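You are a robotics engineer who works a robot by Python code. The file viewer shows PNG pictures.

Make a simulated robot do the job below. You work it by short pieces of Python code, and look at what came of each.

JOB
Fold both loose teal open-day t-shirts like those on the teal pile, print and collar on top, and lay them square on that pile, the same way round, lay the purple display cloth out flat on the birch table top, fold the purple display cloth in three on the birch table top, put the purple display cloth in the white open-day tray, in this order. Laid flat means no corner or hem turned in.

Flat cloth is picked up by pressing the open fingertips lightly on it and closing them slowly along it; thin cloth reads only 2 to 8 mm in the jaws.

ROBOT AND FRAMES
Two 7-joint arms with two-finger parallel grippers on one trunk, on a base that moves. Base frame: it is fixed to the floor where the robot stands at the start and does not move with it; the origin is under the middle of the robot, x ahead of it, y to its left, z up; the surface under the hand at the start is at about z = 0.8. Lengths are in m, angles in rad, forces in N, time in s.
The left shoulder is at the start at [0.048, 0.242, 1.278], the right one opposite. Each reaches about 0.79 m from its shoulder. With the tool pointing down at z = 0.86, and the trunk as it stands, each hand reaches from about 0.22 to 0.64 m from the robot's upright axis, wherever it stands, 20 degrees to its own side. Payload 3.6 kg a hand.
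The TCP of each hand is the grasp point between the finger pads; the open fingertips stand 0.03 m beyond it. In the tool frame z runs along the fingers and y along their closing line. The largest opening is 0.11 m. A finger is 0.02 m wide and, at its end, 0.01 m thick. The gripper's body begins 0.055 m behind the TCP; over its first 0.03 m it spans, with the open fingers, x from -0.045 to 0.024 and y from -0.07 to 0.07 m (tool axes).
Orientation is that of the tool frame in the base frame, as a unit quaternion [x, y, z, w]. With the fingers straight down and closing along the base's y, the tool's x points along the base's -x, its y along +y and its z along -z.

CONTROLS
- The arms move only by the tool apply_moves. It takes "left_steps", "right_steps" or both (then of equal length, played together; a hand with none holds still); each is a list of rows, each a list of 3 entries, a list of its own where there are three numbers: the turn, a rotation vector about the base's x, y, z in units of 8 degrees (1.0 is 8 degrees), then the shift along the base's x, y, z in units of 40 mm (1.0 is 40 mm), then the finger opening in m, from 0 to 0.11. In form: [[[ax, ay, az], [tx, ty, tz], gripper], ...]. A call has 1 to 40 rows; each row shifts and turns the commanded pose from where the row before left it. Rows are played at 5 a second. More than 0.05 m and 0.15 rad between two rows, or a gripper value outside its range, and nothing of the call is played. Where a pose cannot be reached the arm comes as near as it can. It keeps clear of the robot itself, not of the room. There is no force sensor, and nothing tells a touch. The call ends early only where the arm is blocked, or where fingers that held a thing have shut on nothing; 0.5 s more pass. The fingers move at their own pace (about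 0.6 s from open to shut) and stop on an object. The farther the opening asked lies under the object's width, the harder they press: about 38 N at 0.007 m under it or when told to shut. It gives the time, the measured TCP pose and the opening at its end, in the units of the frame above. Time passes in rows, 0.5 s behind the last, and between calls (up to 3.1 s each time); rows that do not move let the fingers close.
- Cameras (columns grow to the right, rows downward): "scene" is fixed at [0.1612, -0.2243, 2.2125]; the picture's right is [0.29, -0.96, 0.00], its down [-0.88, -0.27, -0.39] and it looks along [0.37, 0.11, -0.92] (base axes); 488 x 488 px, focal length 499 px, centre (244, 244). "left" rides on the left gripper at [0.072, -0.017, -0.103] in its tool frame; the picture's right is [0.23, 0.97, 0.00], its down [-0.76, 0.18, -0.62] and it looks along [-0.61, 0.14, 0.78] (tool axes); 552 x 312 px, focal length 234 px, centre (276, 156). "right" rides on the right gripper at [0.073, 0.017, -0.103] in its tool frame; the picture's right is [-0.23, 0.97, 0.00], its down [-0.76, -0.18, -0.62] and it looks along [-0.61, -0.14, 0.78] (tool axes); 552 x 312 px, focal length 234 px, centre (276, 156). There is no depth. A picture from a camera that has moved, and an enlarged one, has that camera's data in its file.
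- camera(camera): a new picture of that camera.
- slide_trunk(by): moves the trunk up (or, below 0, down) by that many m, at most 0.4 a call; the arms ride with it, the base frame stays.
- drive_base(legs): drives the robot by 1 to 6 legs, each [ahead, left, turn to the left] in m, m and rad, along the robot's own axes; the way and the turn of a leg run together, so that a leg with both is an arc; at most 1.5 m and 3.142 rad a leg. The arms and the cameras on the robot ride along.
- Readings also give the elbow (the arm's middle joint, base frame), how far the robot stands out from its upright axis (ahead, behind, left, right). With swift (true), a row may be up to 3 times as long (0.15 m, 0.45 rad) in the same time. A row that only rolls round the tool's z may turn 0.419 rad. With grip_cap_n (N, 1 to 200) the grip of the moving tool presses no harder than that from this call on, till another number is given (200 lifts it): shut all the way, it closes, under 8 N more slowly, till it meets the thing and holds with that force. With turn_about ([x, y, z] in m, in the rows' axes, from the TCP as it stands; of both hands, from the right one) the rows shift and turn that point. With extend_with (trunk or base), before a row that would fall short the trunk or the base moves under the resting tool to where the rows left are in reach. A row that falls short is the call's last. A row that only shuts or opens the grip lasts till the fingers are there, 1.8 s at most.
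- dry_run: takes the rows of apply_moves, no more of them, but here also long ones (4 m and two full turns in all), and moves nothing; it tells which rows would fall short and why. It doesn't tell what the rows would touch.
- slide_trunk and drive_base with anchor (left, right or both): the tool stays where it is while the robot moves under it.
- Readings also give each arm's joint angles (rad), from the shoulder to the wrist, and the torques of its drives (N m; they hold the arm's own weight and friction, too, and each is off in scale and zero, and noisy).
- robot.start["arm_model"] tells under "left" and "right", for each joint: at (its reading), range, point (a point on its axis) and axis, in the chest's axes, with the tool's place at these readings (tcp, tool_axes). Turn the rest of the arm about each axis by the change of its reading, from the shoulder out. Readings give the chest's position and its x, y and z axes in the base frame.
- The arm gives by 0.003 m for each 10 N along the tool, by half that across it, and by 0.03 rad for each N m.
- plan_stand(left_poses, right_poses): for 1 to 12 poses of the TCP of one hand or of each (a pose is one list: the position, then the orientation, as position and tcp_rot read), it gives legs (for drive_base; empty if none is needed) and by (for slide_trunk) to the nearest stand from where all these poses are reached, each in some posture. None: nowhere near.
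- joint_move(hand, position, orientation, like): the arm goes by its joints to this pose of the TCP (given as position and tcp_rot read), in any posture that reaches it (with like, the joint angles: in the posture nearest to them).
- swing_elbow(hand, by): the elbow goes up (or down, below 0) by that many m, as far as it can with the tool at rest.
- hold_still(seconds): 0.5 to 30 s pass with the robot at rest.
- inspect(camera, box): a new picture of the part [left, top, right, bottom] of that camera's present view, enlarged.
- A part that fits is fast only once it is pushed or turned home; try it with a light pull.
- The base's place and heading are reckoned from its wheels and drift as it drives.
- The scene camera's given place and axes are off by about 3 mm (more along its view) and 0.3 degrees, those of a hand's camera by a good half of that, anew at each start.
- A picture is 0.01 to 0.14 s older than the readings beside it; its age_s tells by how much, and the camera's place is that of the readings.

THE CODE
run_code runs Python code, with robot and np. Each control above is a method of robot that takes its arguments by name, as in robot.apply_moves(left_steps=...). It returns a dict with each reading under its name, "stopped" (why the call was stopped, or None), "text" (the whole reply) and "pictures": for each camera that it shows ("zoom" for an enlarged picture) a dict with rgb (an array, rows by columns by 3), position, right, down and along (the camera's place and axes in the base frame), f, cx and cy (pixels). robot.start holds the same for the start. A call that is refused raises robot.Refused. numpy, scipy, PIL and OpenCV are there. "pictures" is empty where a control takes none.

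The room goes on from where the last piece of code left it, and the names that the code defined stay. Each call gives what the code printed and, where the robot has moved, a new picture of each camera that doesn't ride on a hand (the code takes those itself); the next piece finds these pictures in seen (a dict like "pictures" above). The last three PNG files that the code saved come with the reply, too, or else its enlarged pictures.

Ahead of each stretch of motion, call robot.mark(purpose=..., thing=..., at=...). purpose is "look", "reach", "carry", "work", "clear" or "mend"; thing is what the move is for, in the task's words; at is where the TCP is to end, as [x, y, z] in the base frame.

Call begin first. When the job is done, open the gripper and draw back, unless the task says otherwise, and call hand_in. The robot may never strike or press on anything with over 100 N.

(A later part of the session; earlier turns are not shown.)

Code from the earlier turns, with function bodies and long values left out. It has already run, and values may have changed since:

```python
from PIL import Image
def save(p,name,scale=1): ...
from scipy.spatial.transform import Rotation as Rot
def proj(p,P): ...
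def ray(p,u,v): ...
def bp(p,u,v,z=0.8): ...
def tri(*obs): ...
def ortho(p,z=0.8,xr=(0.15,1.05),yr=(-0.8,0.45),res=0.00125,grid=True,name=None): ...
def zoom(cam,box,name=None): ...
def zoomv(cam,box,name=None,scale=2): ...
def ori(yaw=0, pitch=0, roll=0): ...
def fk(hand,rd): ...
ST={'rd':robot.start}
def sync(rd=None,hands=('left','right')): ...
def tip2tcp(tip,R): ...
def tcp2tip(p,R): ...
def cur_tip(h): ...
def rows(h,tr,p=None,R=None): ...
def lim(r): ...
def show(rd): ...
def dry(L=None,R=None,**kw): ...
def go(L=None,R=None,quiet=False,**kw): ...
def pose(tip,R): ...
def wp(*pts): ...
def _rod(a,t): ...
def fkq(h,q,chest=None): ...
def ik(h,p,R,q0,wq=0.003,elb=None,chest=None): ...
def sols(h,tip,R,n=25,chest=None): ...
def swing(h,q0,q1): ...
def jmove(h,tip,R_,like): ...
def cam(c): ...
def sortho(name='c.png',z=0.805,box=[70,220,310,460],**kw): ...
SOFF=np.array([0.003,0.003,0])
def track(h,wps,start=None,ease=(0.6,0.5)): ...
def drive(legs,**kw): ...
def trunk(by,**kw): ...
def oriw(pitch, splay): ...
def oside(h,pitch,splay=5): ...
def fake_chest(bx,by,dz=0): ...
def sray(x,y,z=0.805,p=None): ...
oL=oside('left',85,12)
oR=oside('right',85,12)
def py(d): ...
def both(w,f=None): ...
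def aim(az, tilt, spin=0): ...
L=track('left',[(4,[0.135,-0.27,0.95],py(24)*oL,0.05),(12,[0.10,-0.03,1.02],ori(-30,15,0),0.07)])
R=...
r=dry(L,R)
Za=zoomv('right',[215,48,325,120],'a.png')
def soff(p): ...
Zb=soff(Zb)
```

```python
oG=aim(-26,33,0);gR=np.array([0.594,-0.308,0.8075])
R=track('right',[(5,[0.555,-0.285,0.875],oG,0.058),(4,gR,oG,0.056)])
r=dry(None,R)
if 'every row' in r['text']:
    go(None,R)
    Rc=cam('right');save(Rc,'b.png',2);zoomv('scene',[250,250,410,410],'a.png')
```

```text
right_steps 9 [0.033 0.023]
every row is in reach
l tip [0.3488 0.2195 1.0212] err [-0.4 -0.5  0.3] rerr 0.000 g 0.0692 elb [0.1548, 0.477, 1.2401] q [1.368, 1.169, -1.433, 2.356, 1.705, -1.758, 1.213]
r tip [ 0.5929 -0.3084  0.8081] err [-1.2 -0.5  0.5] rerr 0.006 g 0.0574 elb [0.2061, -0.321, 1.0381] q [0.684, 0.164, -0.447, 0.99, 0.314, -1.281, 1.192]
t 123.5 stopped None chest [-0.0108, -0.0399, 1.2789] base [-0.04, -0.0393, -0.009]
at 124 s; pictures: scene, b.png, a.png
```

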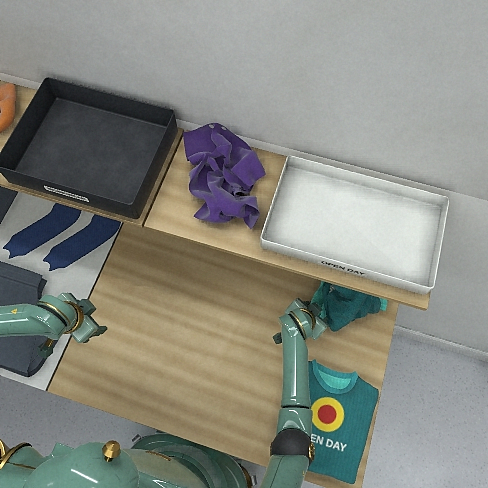

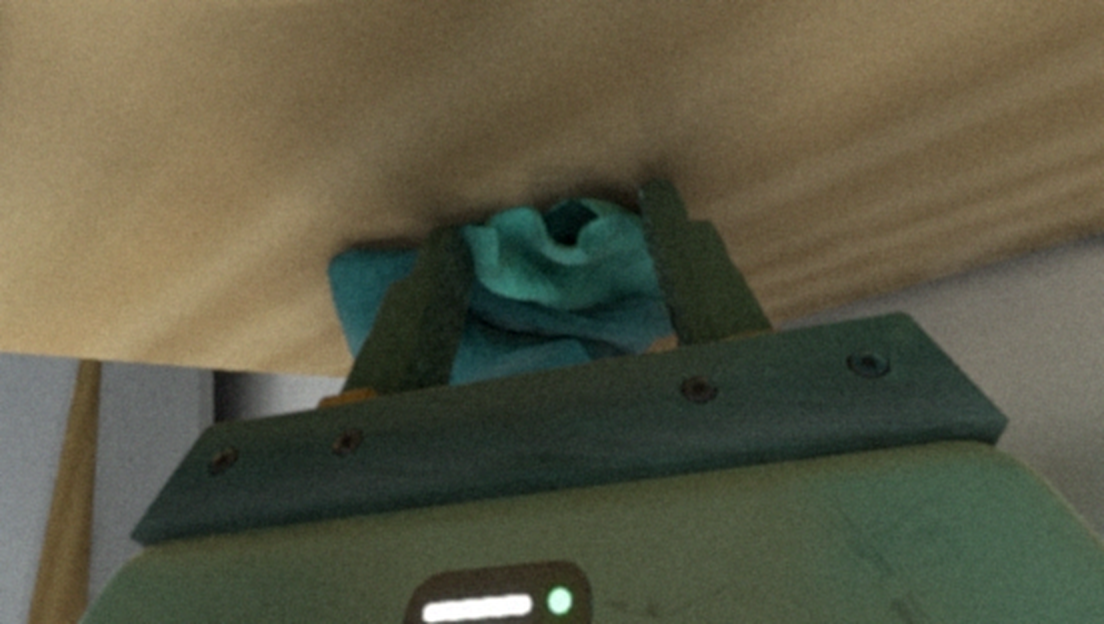

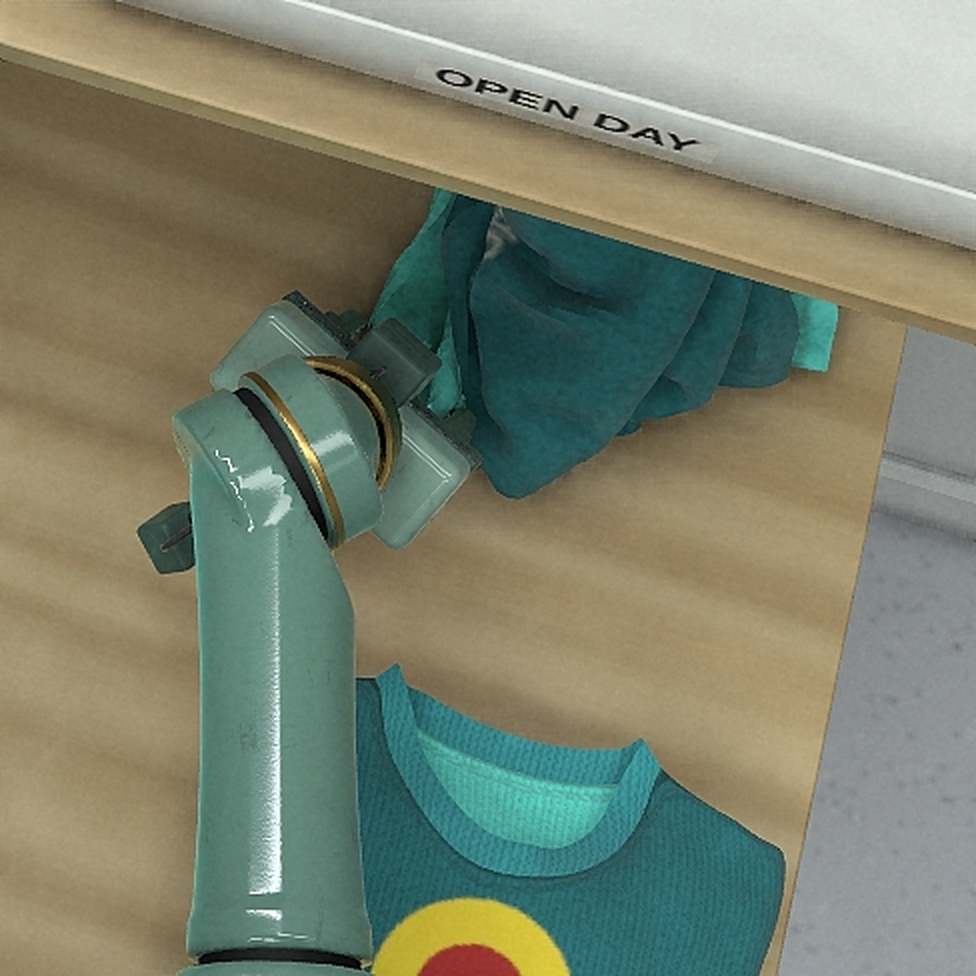

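```python
R=track('right',[(2,gR+[0.006,-0.002,0],None,0.045),(5,None,None,0.0),(1,None,None,None)])
go(None,R)
Rc=cam('right');save(Rc,'b.png',2);zoomv('scene',[250,250,410,410],'a.png')
```

```text
l tip [0.3488 0.2195 1.0212] err [-0.4 -0.5  0.3] rerr 0.000 g 0.0692 elb [0.1548, 0.477, 1.2401] q [1.368, 1.169, -1.433, 2.356, 1.705, -1.758, 1.213]
r tip [ 0.5997 -0.3105  0.8078] err [-0.3 -0.5  0.2] rerr 0.003 g 0.0035 elb [0.2129, -0.318, 1.0439] q [0.716, 0.155, -0.452, 0.934, 0.311, -1.253, 1.18]
t 127.0 stopped None chest [-0.0108, -0.0399, 1.2789] base [-0.0399, -0.0393, -0.009]
at 127 s; pictures: scene, b.png, a.png
```

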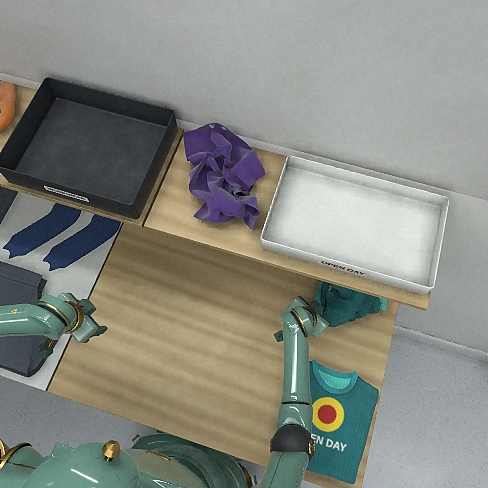

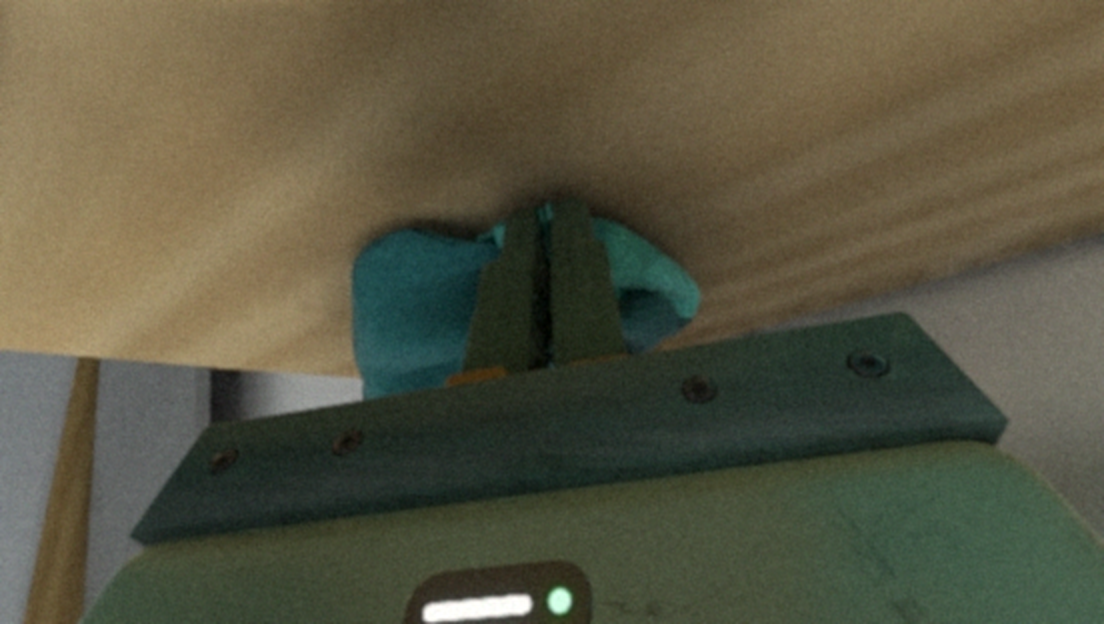

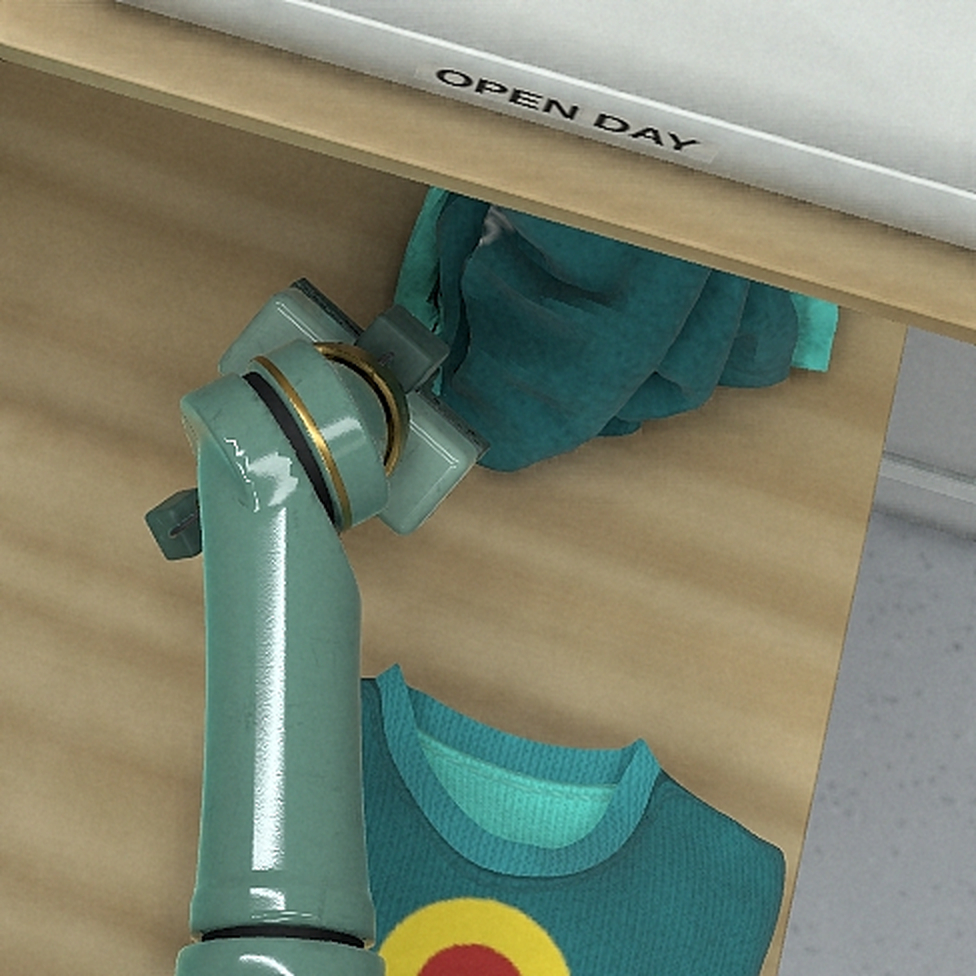

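```python
R=track('right',[(4,[0.585,-0.22,0.85],aim(-14,36),None),(6,[0.525,-0.05,0.93],aim(8,44),None),(7,[0.45,0.02,1.17],aim(22,58),None),(9,[0.40,0.02,1.46],aim(25,75),None)])
oV=aim(-52,82,75)
L=track('left',[(8,None,None,None),(18,[0.24,0.25,1.04],oV,0.07)])
print(oV.as_matrix().round(2))
r=dry(L,R)
```

```text
[[-0.78  0.12  0.61]
 [-0.57  0.27 -0.78]
 [-0.26 -0.96 -0.14]]
left_steps 26 [0.01 0.09]
right_steps 26 [0.041 0.068]
every row is in reach
at 127 s; pictures: scene
```

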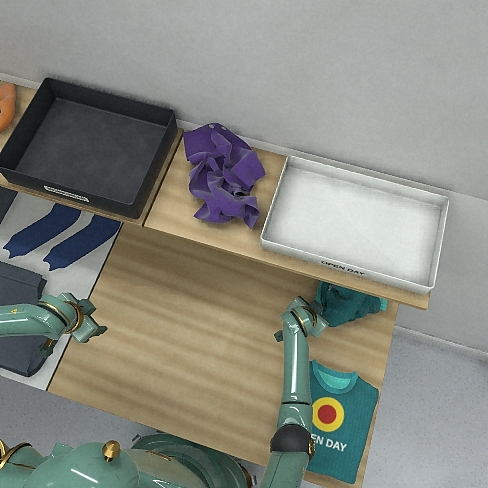

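```python
robot.mark(purpose='work',thing='lift the crumpled teal t-shirt by its sleeve so that it falls open',at=list(map(float,R[-1][0])))
go(L,R)
def upview(p,name,scale=2):
    # save a hand picture turned so that world up is up
    up=np.array([0,0,1.]);a=np.degrees(np.arctan2(up@np.array(p['right']),-up@np.array(p['down'])))
    im=Image.fromarray(np.asarray(p['rgb']).astype(np.uint8));im=im.resize((im.width*scale,im.height*scale),Image.LANCZOS)
    k=int(round(a/90))%4; im.rotate(90*k,expand=True).save(name);return k
Lc=cam('left');print(upview(Lc,'a.png'));Rc=cam('right');save(Rc,'b.png',2)
```

```text
l tip [0.2391 0.2493 1.0403] err [-0.8 -0.7  0.4] rerr 0.005 g 0.0692 elb [-0.163, 0.4439, 1.1792] q [2.042, 2.313, -2.539, 2.239, 2.854, -0.857, -0.351]
r tip [0.3995 0.0196 1.4595] err [-0.5 -0.5 -0.6] rerr 0.003 g 0.0034 elb [0.3131, -0.2139, 1.289] q [1.609, -0.169, -0.623, 1.99, 1.484, -2.642, 1.831]
t 132.6 stopped None chest [-0.0109, -0.0398, 1.2785] base [-0.04, -0.0393, -0.009]
3
at 133 s; pictures: scene, a.png, b.png
```

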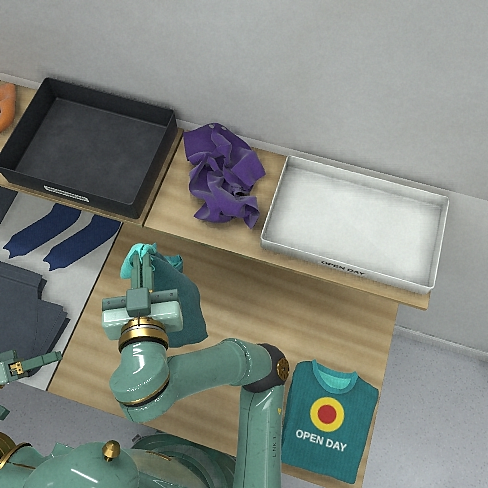

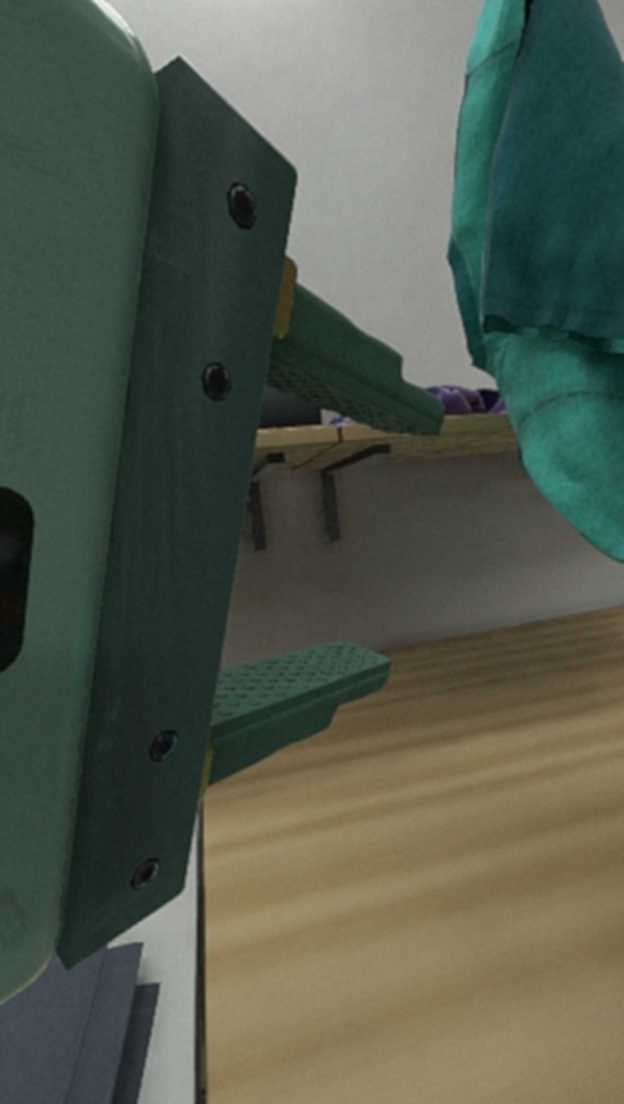

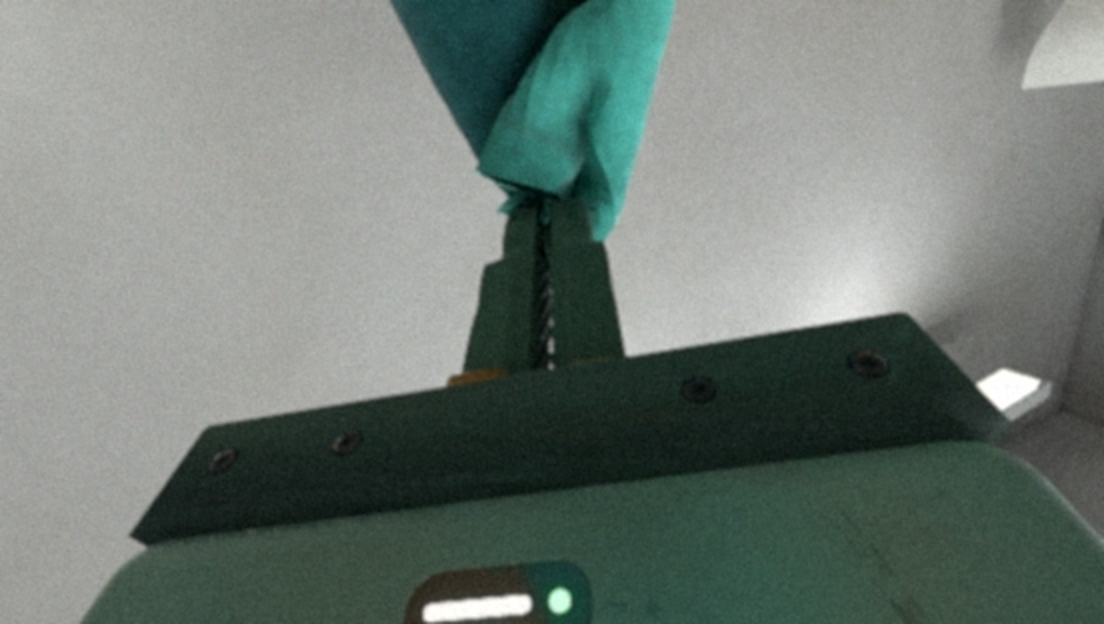

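```python
zoomv('scene',[100,230,230,360],'a.png')
p=robot.inspect(camera='left',box=[0,0,300,110])['pictures']['zoom'];upview(p,'b.png')
zoomv('right',[180,0,360,130],'c.png')
```

```text
at 136 s; pictures: a.png, b.png, c.png
```

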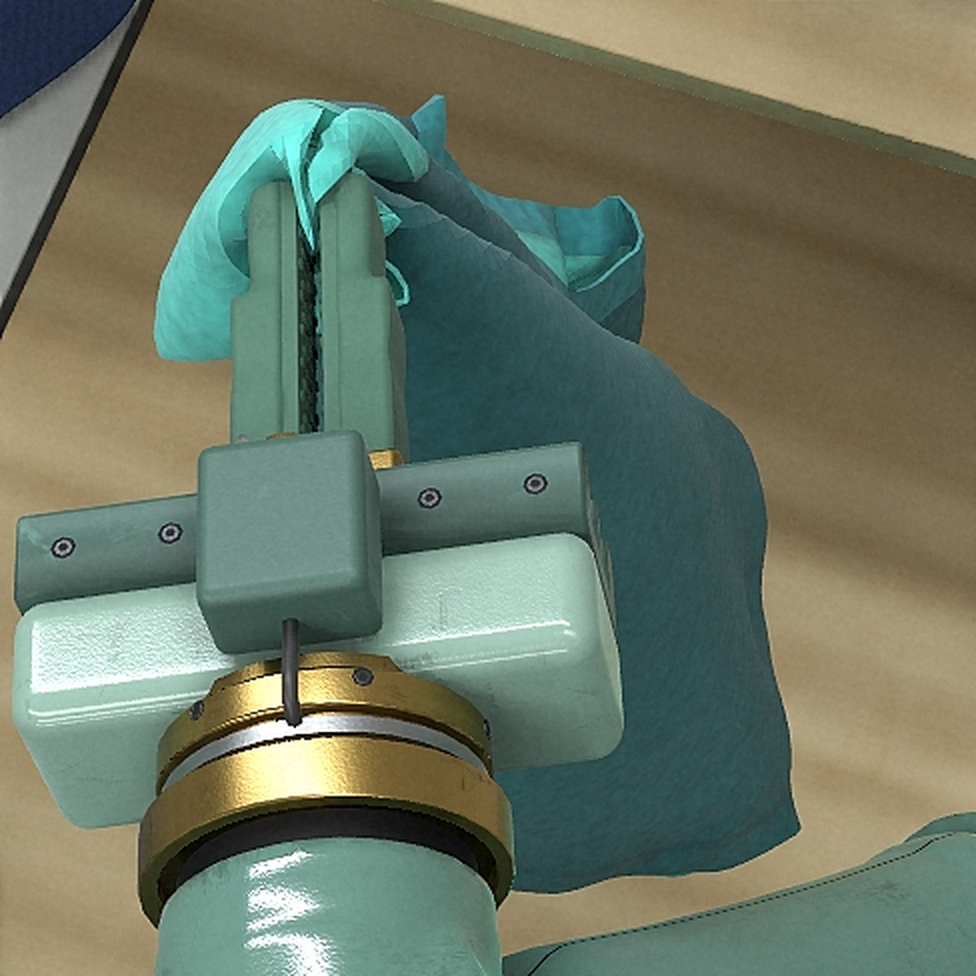

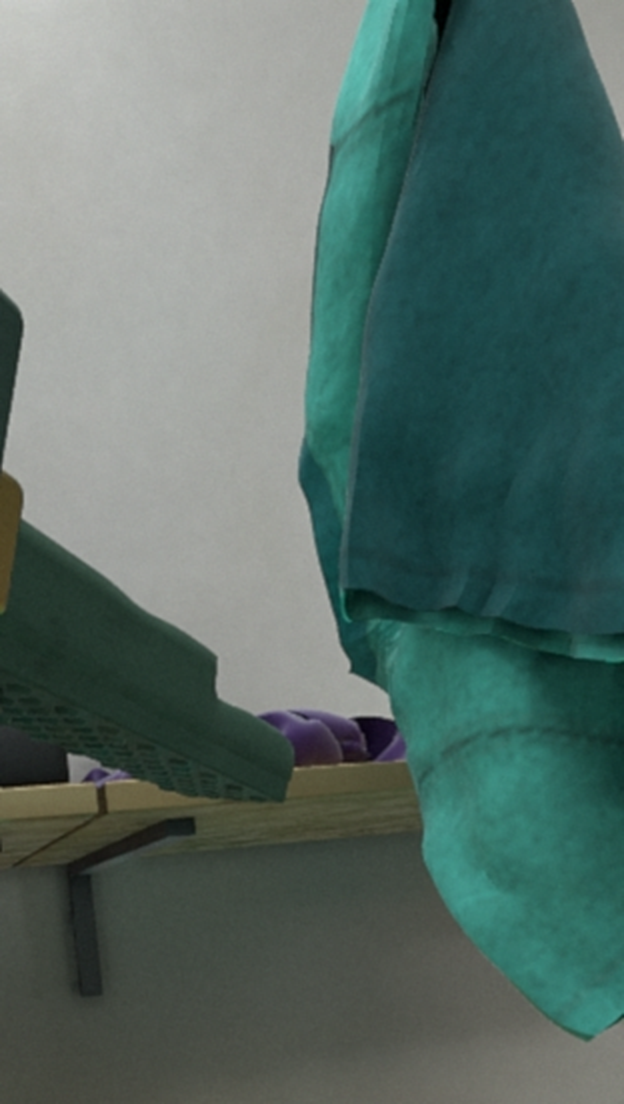

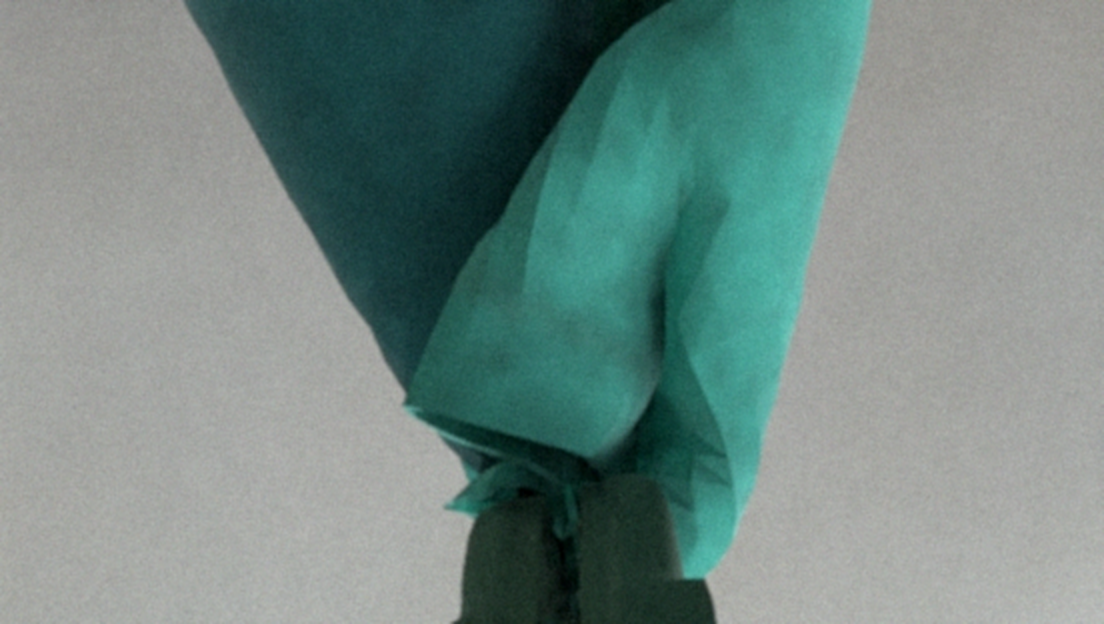

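```python
def unrot(k,u,v,scale=2,W=552,H=312):
    # pixel in an upview picture -> original pixel
    u/=scale;v/=scale
    if k==0: return u,v
    if k==1: return W-v,u
    if k==2: return W-u,H-v
    if k==3: return v,H-u
LA=p;uA=unrot(3,345,592)
d=ray(LA,*uA);o=np.array(LA['position']);print(o,d)
for t in (0.36,0.40,0.44,0.48): print((o+d*t).round(3))
d2=ray(LA,*unrot(3,590,1040));print([(o+d2*t).round(3) for t in (0.36,0.4,0.44)])
print(fk('left',ST['rd']).round(2));print(fk('right',ST['rd']).round(2))
```

```text
[0.099  0.3082 1.0571] [ 0.78765601 -0.53601658  0.3037832 ]
[0.383 0.115 1.166]
[0.414 0.094 1.179]
[0.446 0.072 1.191]
[0.477 0.051 1.203]
[array([0.348, 0.055, 0.998]), array([0.376, 0.027, 0.992]), array([ 0.403, -0.001,  0.985])]
[[ 0.01  0.13  1.28]
 [ 0.01  0.2   1.28]
 [-0.05  0.27  1.25]
 [-0.16  0.44  1.18]
 [-0.08  0.45  1.13]
 [ 0.1   0.42  1.07]
 [ 0.14  0.38  1.06]
 [ 0.22  0.27  1.05]]
[[ 0.01 -0.21  1.28]
 [ 0.01 -0.28  1.28]
 [ 0.1  -0.27  1.27]
 [ 0.31 -0.21  1.29]
 [ 0.3  -0.16  1.37]
 [ 0.21 -0.07  1.52]
 [ 0.25 -0.05  1.5 ]
 [ 0.37  0.01  1.47]]
at 136 s; pictures: none, as the robot has not moved
```

```python
oA=aim(-60,68,0)
R=track('right',[(14,[0.43,0.0,1.46],aim(68,75),None)])
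L=track('left',[(7,[0.31,0.22,1.10],aim(-52,72,38),0.07),(7,[0.345,0.165,1.19],oA,0.07)])
r=dry(L,R)
q,e=ik('left',tip2tcp([0.345,0.165,1.19],oA),oA,np.array([1.3,1.0,-1.5,2.1,1.5,-1.5,0]));print(q.round(2),e,fkq('left',q)[2].round(2)[[3,5]])
```

```text
left_steps 14 [0.019 0.104]
right_steps 14 [0.004 0.054]
every row is in reach
[ 1.57  1.66 -1.52  2.4   2.36 -0.54 -0.58] 2.333940852715937e-06 [[0.01 0.52 1.28]
 [0.24 0.34 1.27]]
at 136 s; pictures: scene
```

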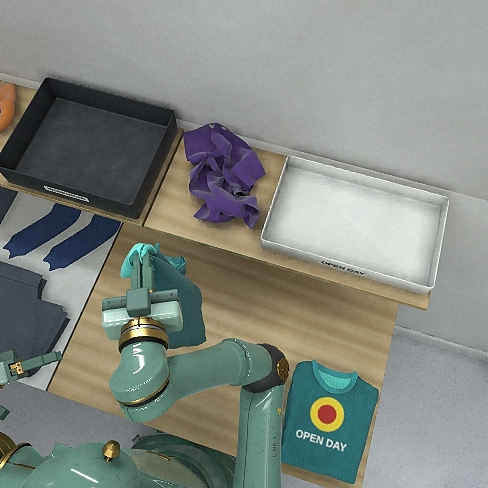

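```python
robot.mark(purpose='reach',thing='hem corner of the hanging teal t-shirt',at=[0.38,0.09,1.19])
L+=[L[-1]]*3;R+=[R[-1]]*3
go(L,R)
LB=cam('left');print(upview(LB,'a.png'));SB=soff(zoomv('scene',[100,220,250,370],'b.png'))
```

```text
l tip [0.3443 0.1641 1.19  ] err [-0.8 -1.   0.1] rerr 0.007 g 0.0692 elb [0.0109, 0.5141, 1.258] q [2.227, 1.686, -2.131, 2.412, 2.257, -0.611, -0.452]
r tip [ 4.2930e-01 -1.0000e-04  1.4596e+00] err [-0.6 -0.1 -0.6] rerr 0.007 g 0.0034 elb [0.3161, -0.2488, 1.233] q [1.414, -0.091, -0.19, 1.772, 1.759, -2.049, 0.738]
t 139.9 stopped None chest [-0.0107, -0.0397, 1.2785] base [-0.04, -0.0393, -0.009]
2
at 141 s; pictures: scene, a.png, b.png
```

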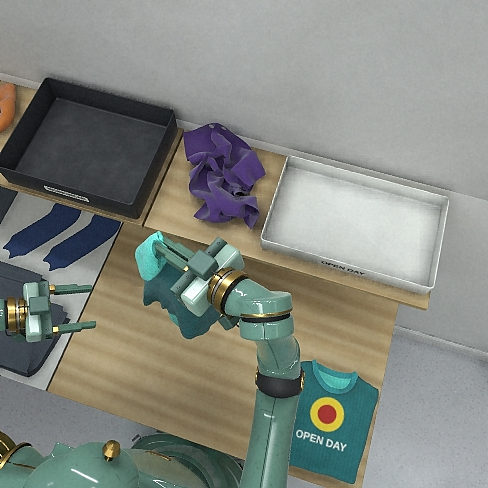

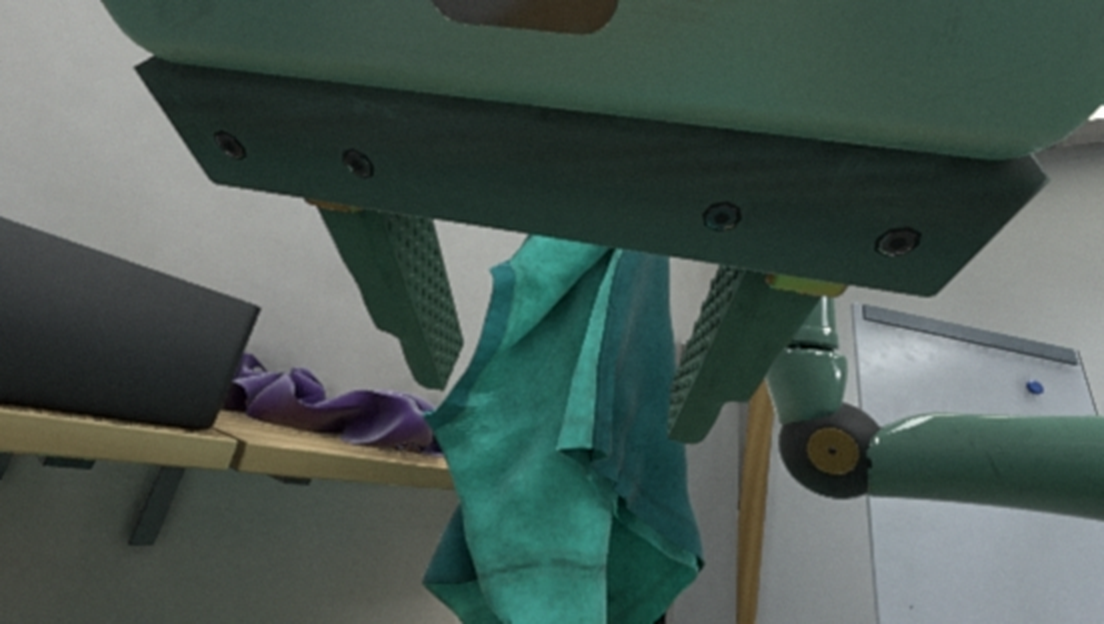

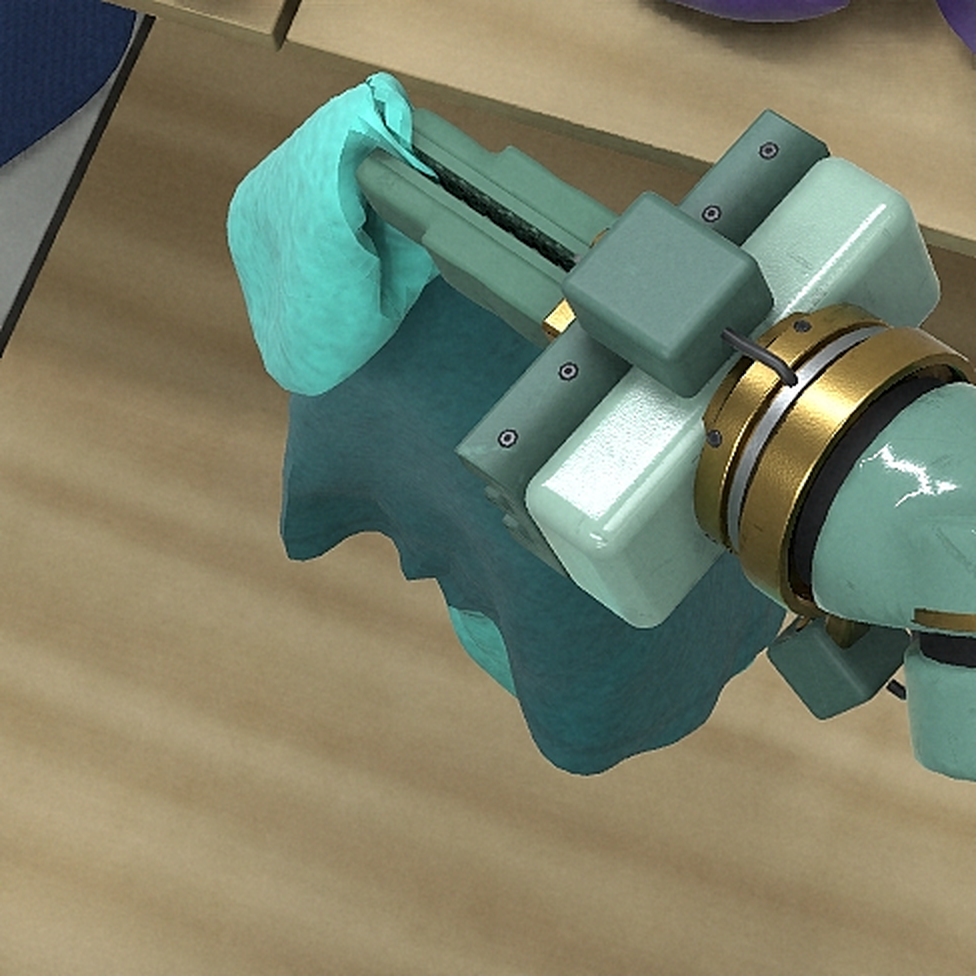

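```python
LB2=robot.inspect(camera='left',box=[200,20,330,130])['pictures']['zoom'];upview(LB2,'a.png')
SB2=soff(zoomv('scene',[130,270,190,330],'b.png'))
print(tri((LB,*unrot(2,592,450)),(SB,288/2,556/2)))
print(tri((LB,*unrot(2,557,449)),(SB,288/2,556/2)))
```

```text
(array([0.38384299, 0.06852754, 1.17563894]), [array([0.8, 0.5]), array([0.3, 1.5])])
(array([0.39183269, 0.07508192, 1.16976489]), [array([-5.8, -3.6]), array([ -2.9, -10. ])])
at 141 s; pictures: a.png, b.png
```

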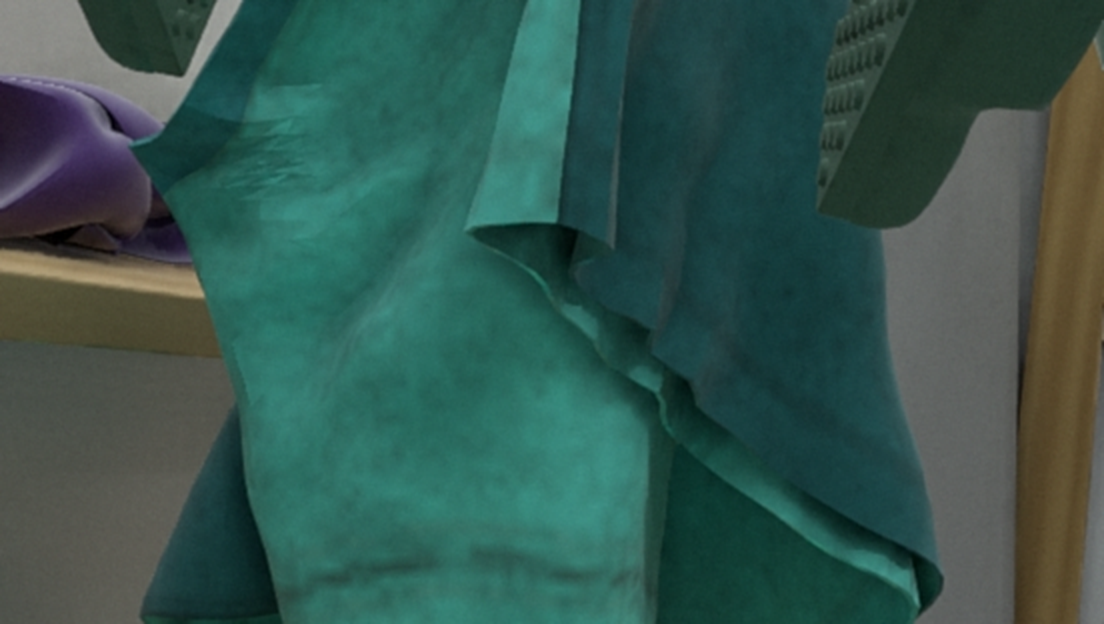

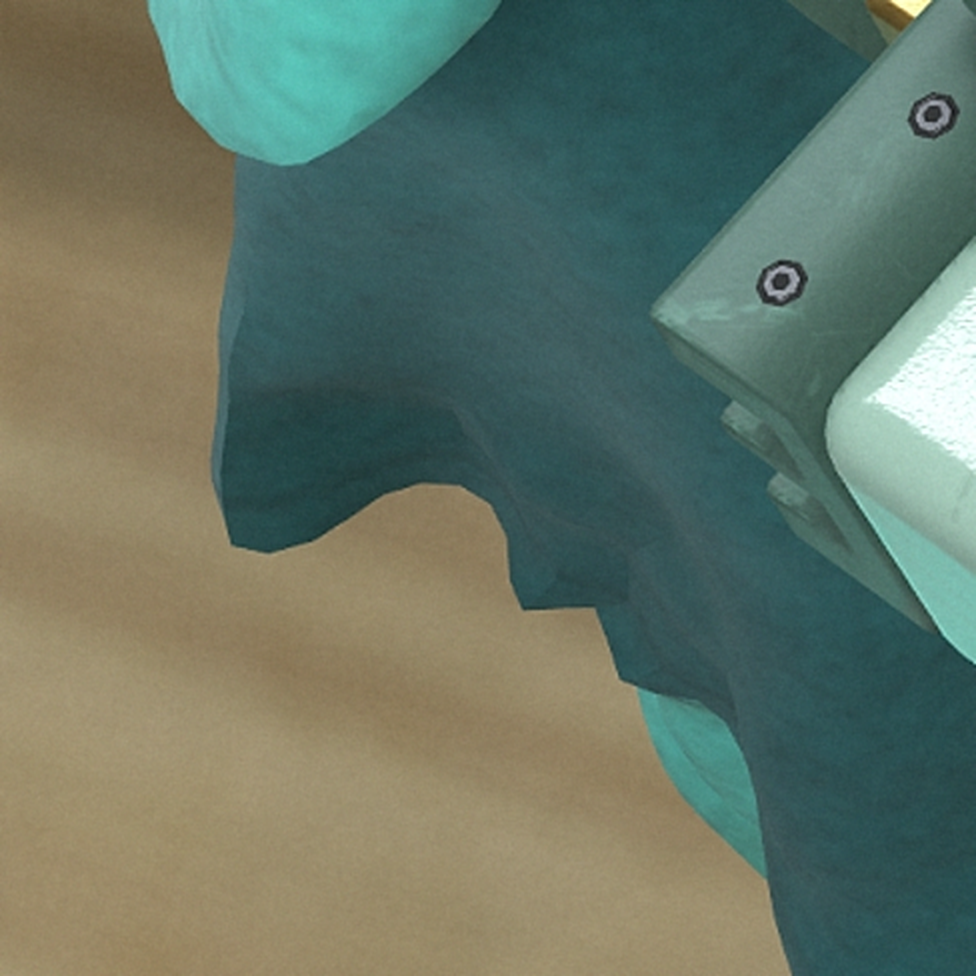

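```python
X,e=tri((LB2,*unrot(2,615,248)),(SB2,232/2,545/2));print(X,e)
def at_depth(p,u,v,X):
    d=ray(p,u,v);o=np.array(p['position']);return o+d*((X-o)@d)
seam=at_depth(LB2,*unrot(2,545,225),X);print(seam)
zA=oA.apply([0,0,1])
tipA=seam+[0,0,0.017]+0.022*zA;print(tipA)
L=track('left',[(4,tipA-0.035*zA,None,0.052),(3,tipA,None,0.048)])
r=dry(L,None)
if 'every row' in r['text']:
    go(L,None)
    p=robot.inspect(camera='left',box=[176,20,376,190])['pictures']['zoom'];upview(p,'a.png');zoomv('scene',[100,250,210,360],'b.png')
```

```text
[0.38490533 0.06810154 1.17637272] [array([9.8, 6. ]), array([ 3.2, 15.3])]
[0.3927955  0.07326234 1.17632734]
[0.40299452 0.05559711 1.18508599]
left_steps 7 [0.026 0.   ]
every row is in reach
l tip [0.4032 0.0551 1.1841] err [ 0.2 -0.5 -0.9] rerr 0.005 g 0.0491 elb [0.155, 0.4759, 1.3201] q [2.033, 1.155, -2.04, 2.325, 1.286, -0.251, 0.471]
r tip [ 4.2960e-01 -3.0000e-04  1.4594e+00] err [-0.3 -0.3 -0.8] rerr 0.006 g 0.0034 elb [0.3159, -0.25, 1.233] q [1.415, -0.091, -0.19, 1.77, 1.761, -2.049, 0.74]
t 143.3 stopped None chest [-0.0102, -0.0399, 1.2778] base [-0.0399, -0.0393, -0.009]
at 143 s; pictures: scene, a.png, b.png
```

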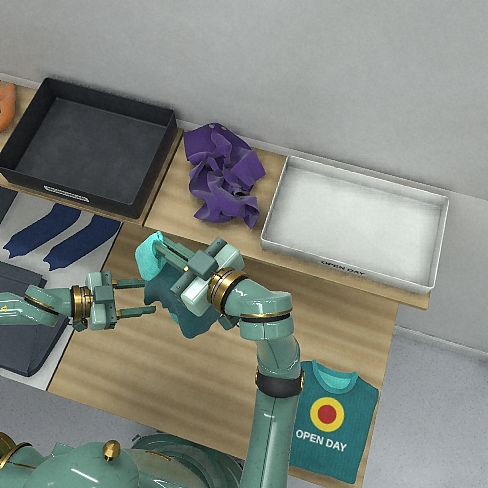

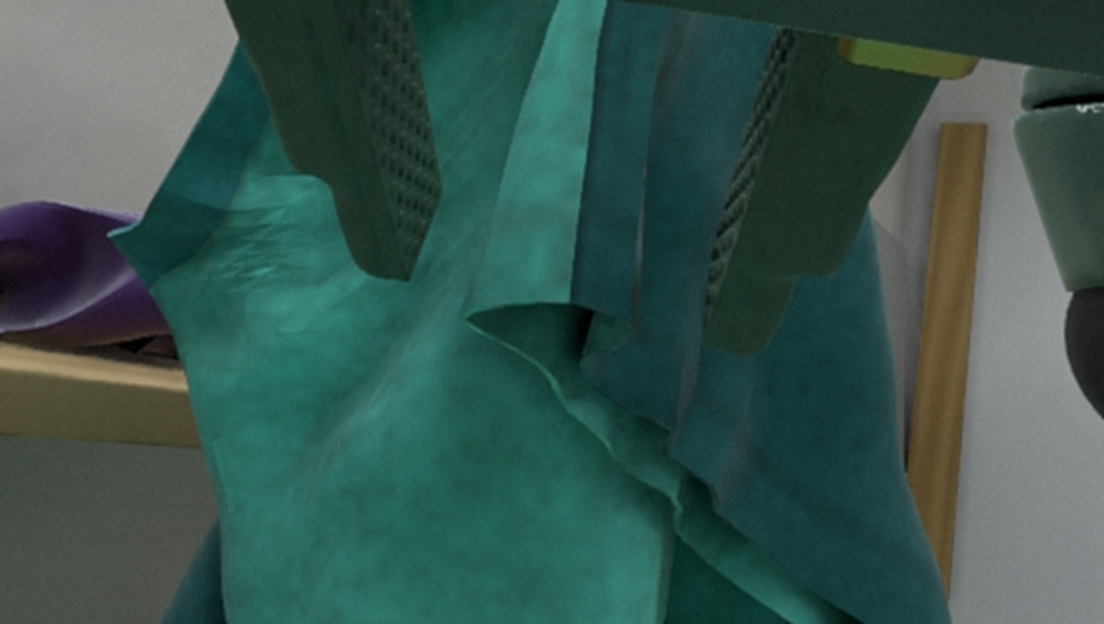

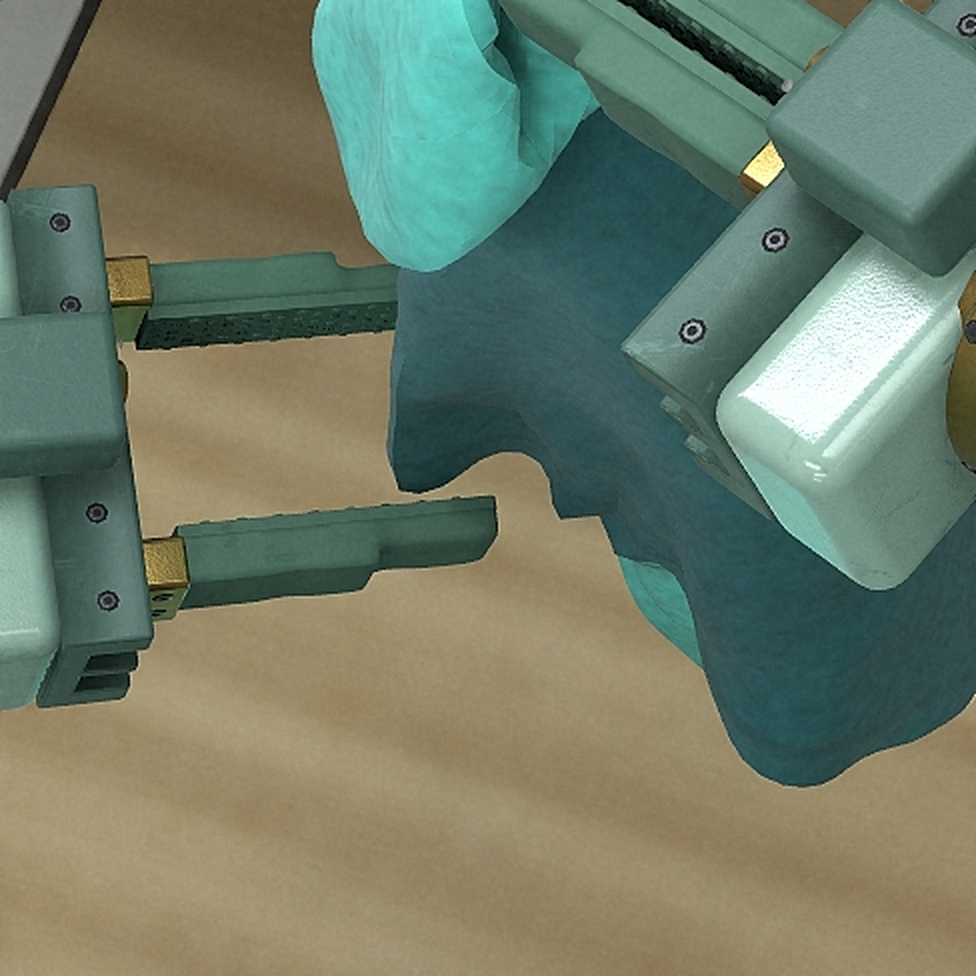

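```python
go(track('left',[(3,None,None,0.0),(1,None,None,None)]),None)
L=track('left',[(6,[0.385,0.12,1.30],aim(-62,78,-30),None),(7,[0.385,0.13,1.44],aim(-62,88,-85),None),(7,[0.395,0.11,1.50],aim(-62,92,-135),None),(6,[0.41,0.085,1.50],aim(-62,92,-180),None),(8,None,None,None)])
R=track('right',[(6,[0.44,-0.04,1.45],aim(62,78),None),(7,[0.445,-0.07,1.40],aim(60,80),None),(7,[0.44,-0.045,1.33],aim(58,78,10),None),(3,[0.435,-0.035,1.30],aim(58,72,15),0.06),(11,[0.31,-0.22,1.14],aim(42,90,85),0.07)])
print([round(float(np.linalg.norm(tcp2tip(a[0],a[1])-tcp2tip(b[0],b[1]))),2) for a,b in zip(L,R)])
r=dry(L,R)
```

```text
l tip [0.4026 0.056  1.1841] err [-0.4  0.4 -0.9] rerr 0.003 g 0.0025 elb [0.1541, 0.477, 1.319] q [2.028, 1.162, -2.035, 2.328, 1.274, -0.253, 0.475]
r tip [ 4.2970e-01 -4.0000e-04  1.4595e+00] err [-0.2 -0.4 -0.7] rerr 0.006 g 0.0034 elb [0.3159, -0.25, 1.233] q [1.415, -0.091, -0.19, 1.77, 1.761, -2.049, 0.74]
t 149.8 stopped None chest [-0.0102, -0.04, 1.2778] base [-0.0399, -0.0393, -0.009]
[0.27, 0.26, 0.25, 0.24, 0.23, 0.23, 0.22, 0.21, 0.2, 0.2, 0.2, 0.21, 0.21, 0.22, 0.22, 0.22, 0.22, 0.23, 0.23, 0.23, 0.24, 0.24, 0.24, 0.25, 0.26, 0.28, 0.31, 0.34, 0.37, 0.39, 0.42, 0.45, 0.47, 0.48]
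left_steps 34 [0.025 0.139]
right_steps 34 [0.033 0.113]
right hand would fall short: row 28, 29, 30, 31, 32, 33, 34 (row 28: joint 4 at its end (1 is at the shoulder); short by 0.014 m and 0.052 rad; the last pose is in reach with the trunk moved by 0.05 m; with extend_with the robot looks for a place from which the rows are in reach)
at 150 s; pictures: scene
```

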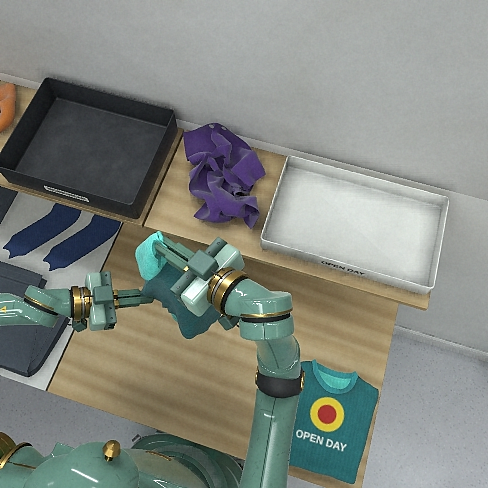

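```python
R=track('right',[(6,[0.44,-0.04,1.45],aim(64,78),None),(7,[0.445,-0.07,1.40],aim(64,80),None),(7,[0.44,-0.045,1.33],aim(64,78,10),None),(3,[0.435,-0.035,1.30],aim(64,72,15),0.06),(11,[0.385,-0.19,1.13],aim(66,90,88),0.07)])
r=dry(L,R)
if 'every row' in r['text']:
    robot.mark(purpose='work',thing='hang the teal t-shirt from its hem corner',at=list(map(float,L[-1][0])))
    go(L+[L[-1]]*4,R+[R[-1]]*4)
    RA=cam('right');print(upview(RA,'a.png'));SA=soff(zoomv('scene',[60,210,230,380],'b.png'));save(cam('left'),'c.png',2)
```

```text
left_steps 34 [0.025 0.139]
right_steps 34 [0.028 0.119]
every row is in reach
l tip [0.4103 0.0851 1.4997] err [ 0.4  0.1 -0.4] rerr 0.003 g 0.0025 elb [0.182, 0.4619, 1.3059] q [1.703, 1.059, -0.859, 1.997, 2.149, -0.731, -2.941]
r tip [ 0.3848 -0.1899  1.1299] err [-0.2  0.1 -0.1] rerr 0.005 g 0.0692 elb [0.085, -0.2649, 0.9751] q [0.244, -0.096, 0.452, 2.136, 2.162, -2.077, -1.737]
t 157.5 stopped None chest [-0.0105, -0.0398, 1.2791] base [-0.0399, -0.0393, -0.009]
3
at 159 s; pictures: scene, a.png, b.png, c.png
```

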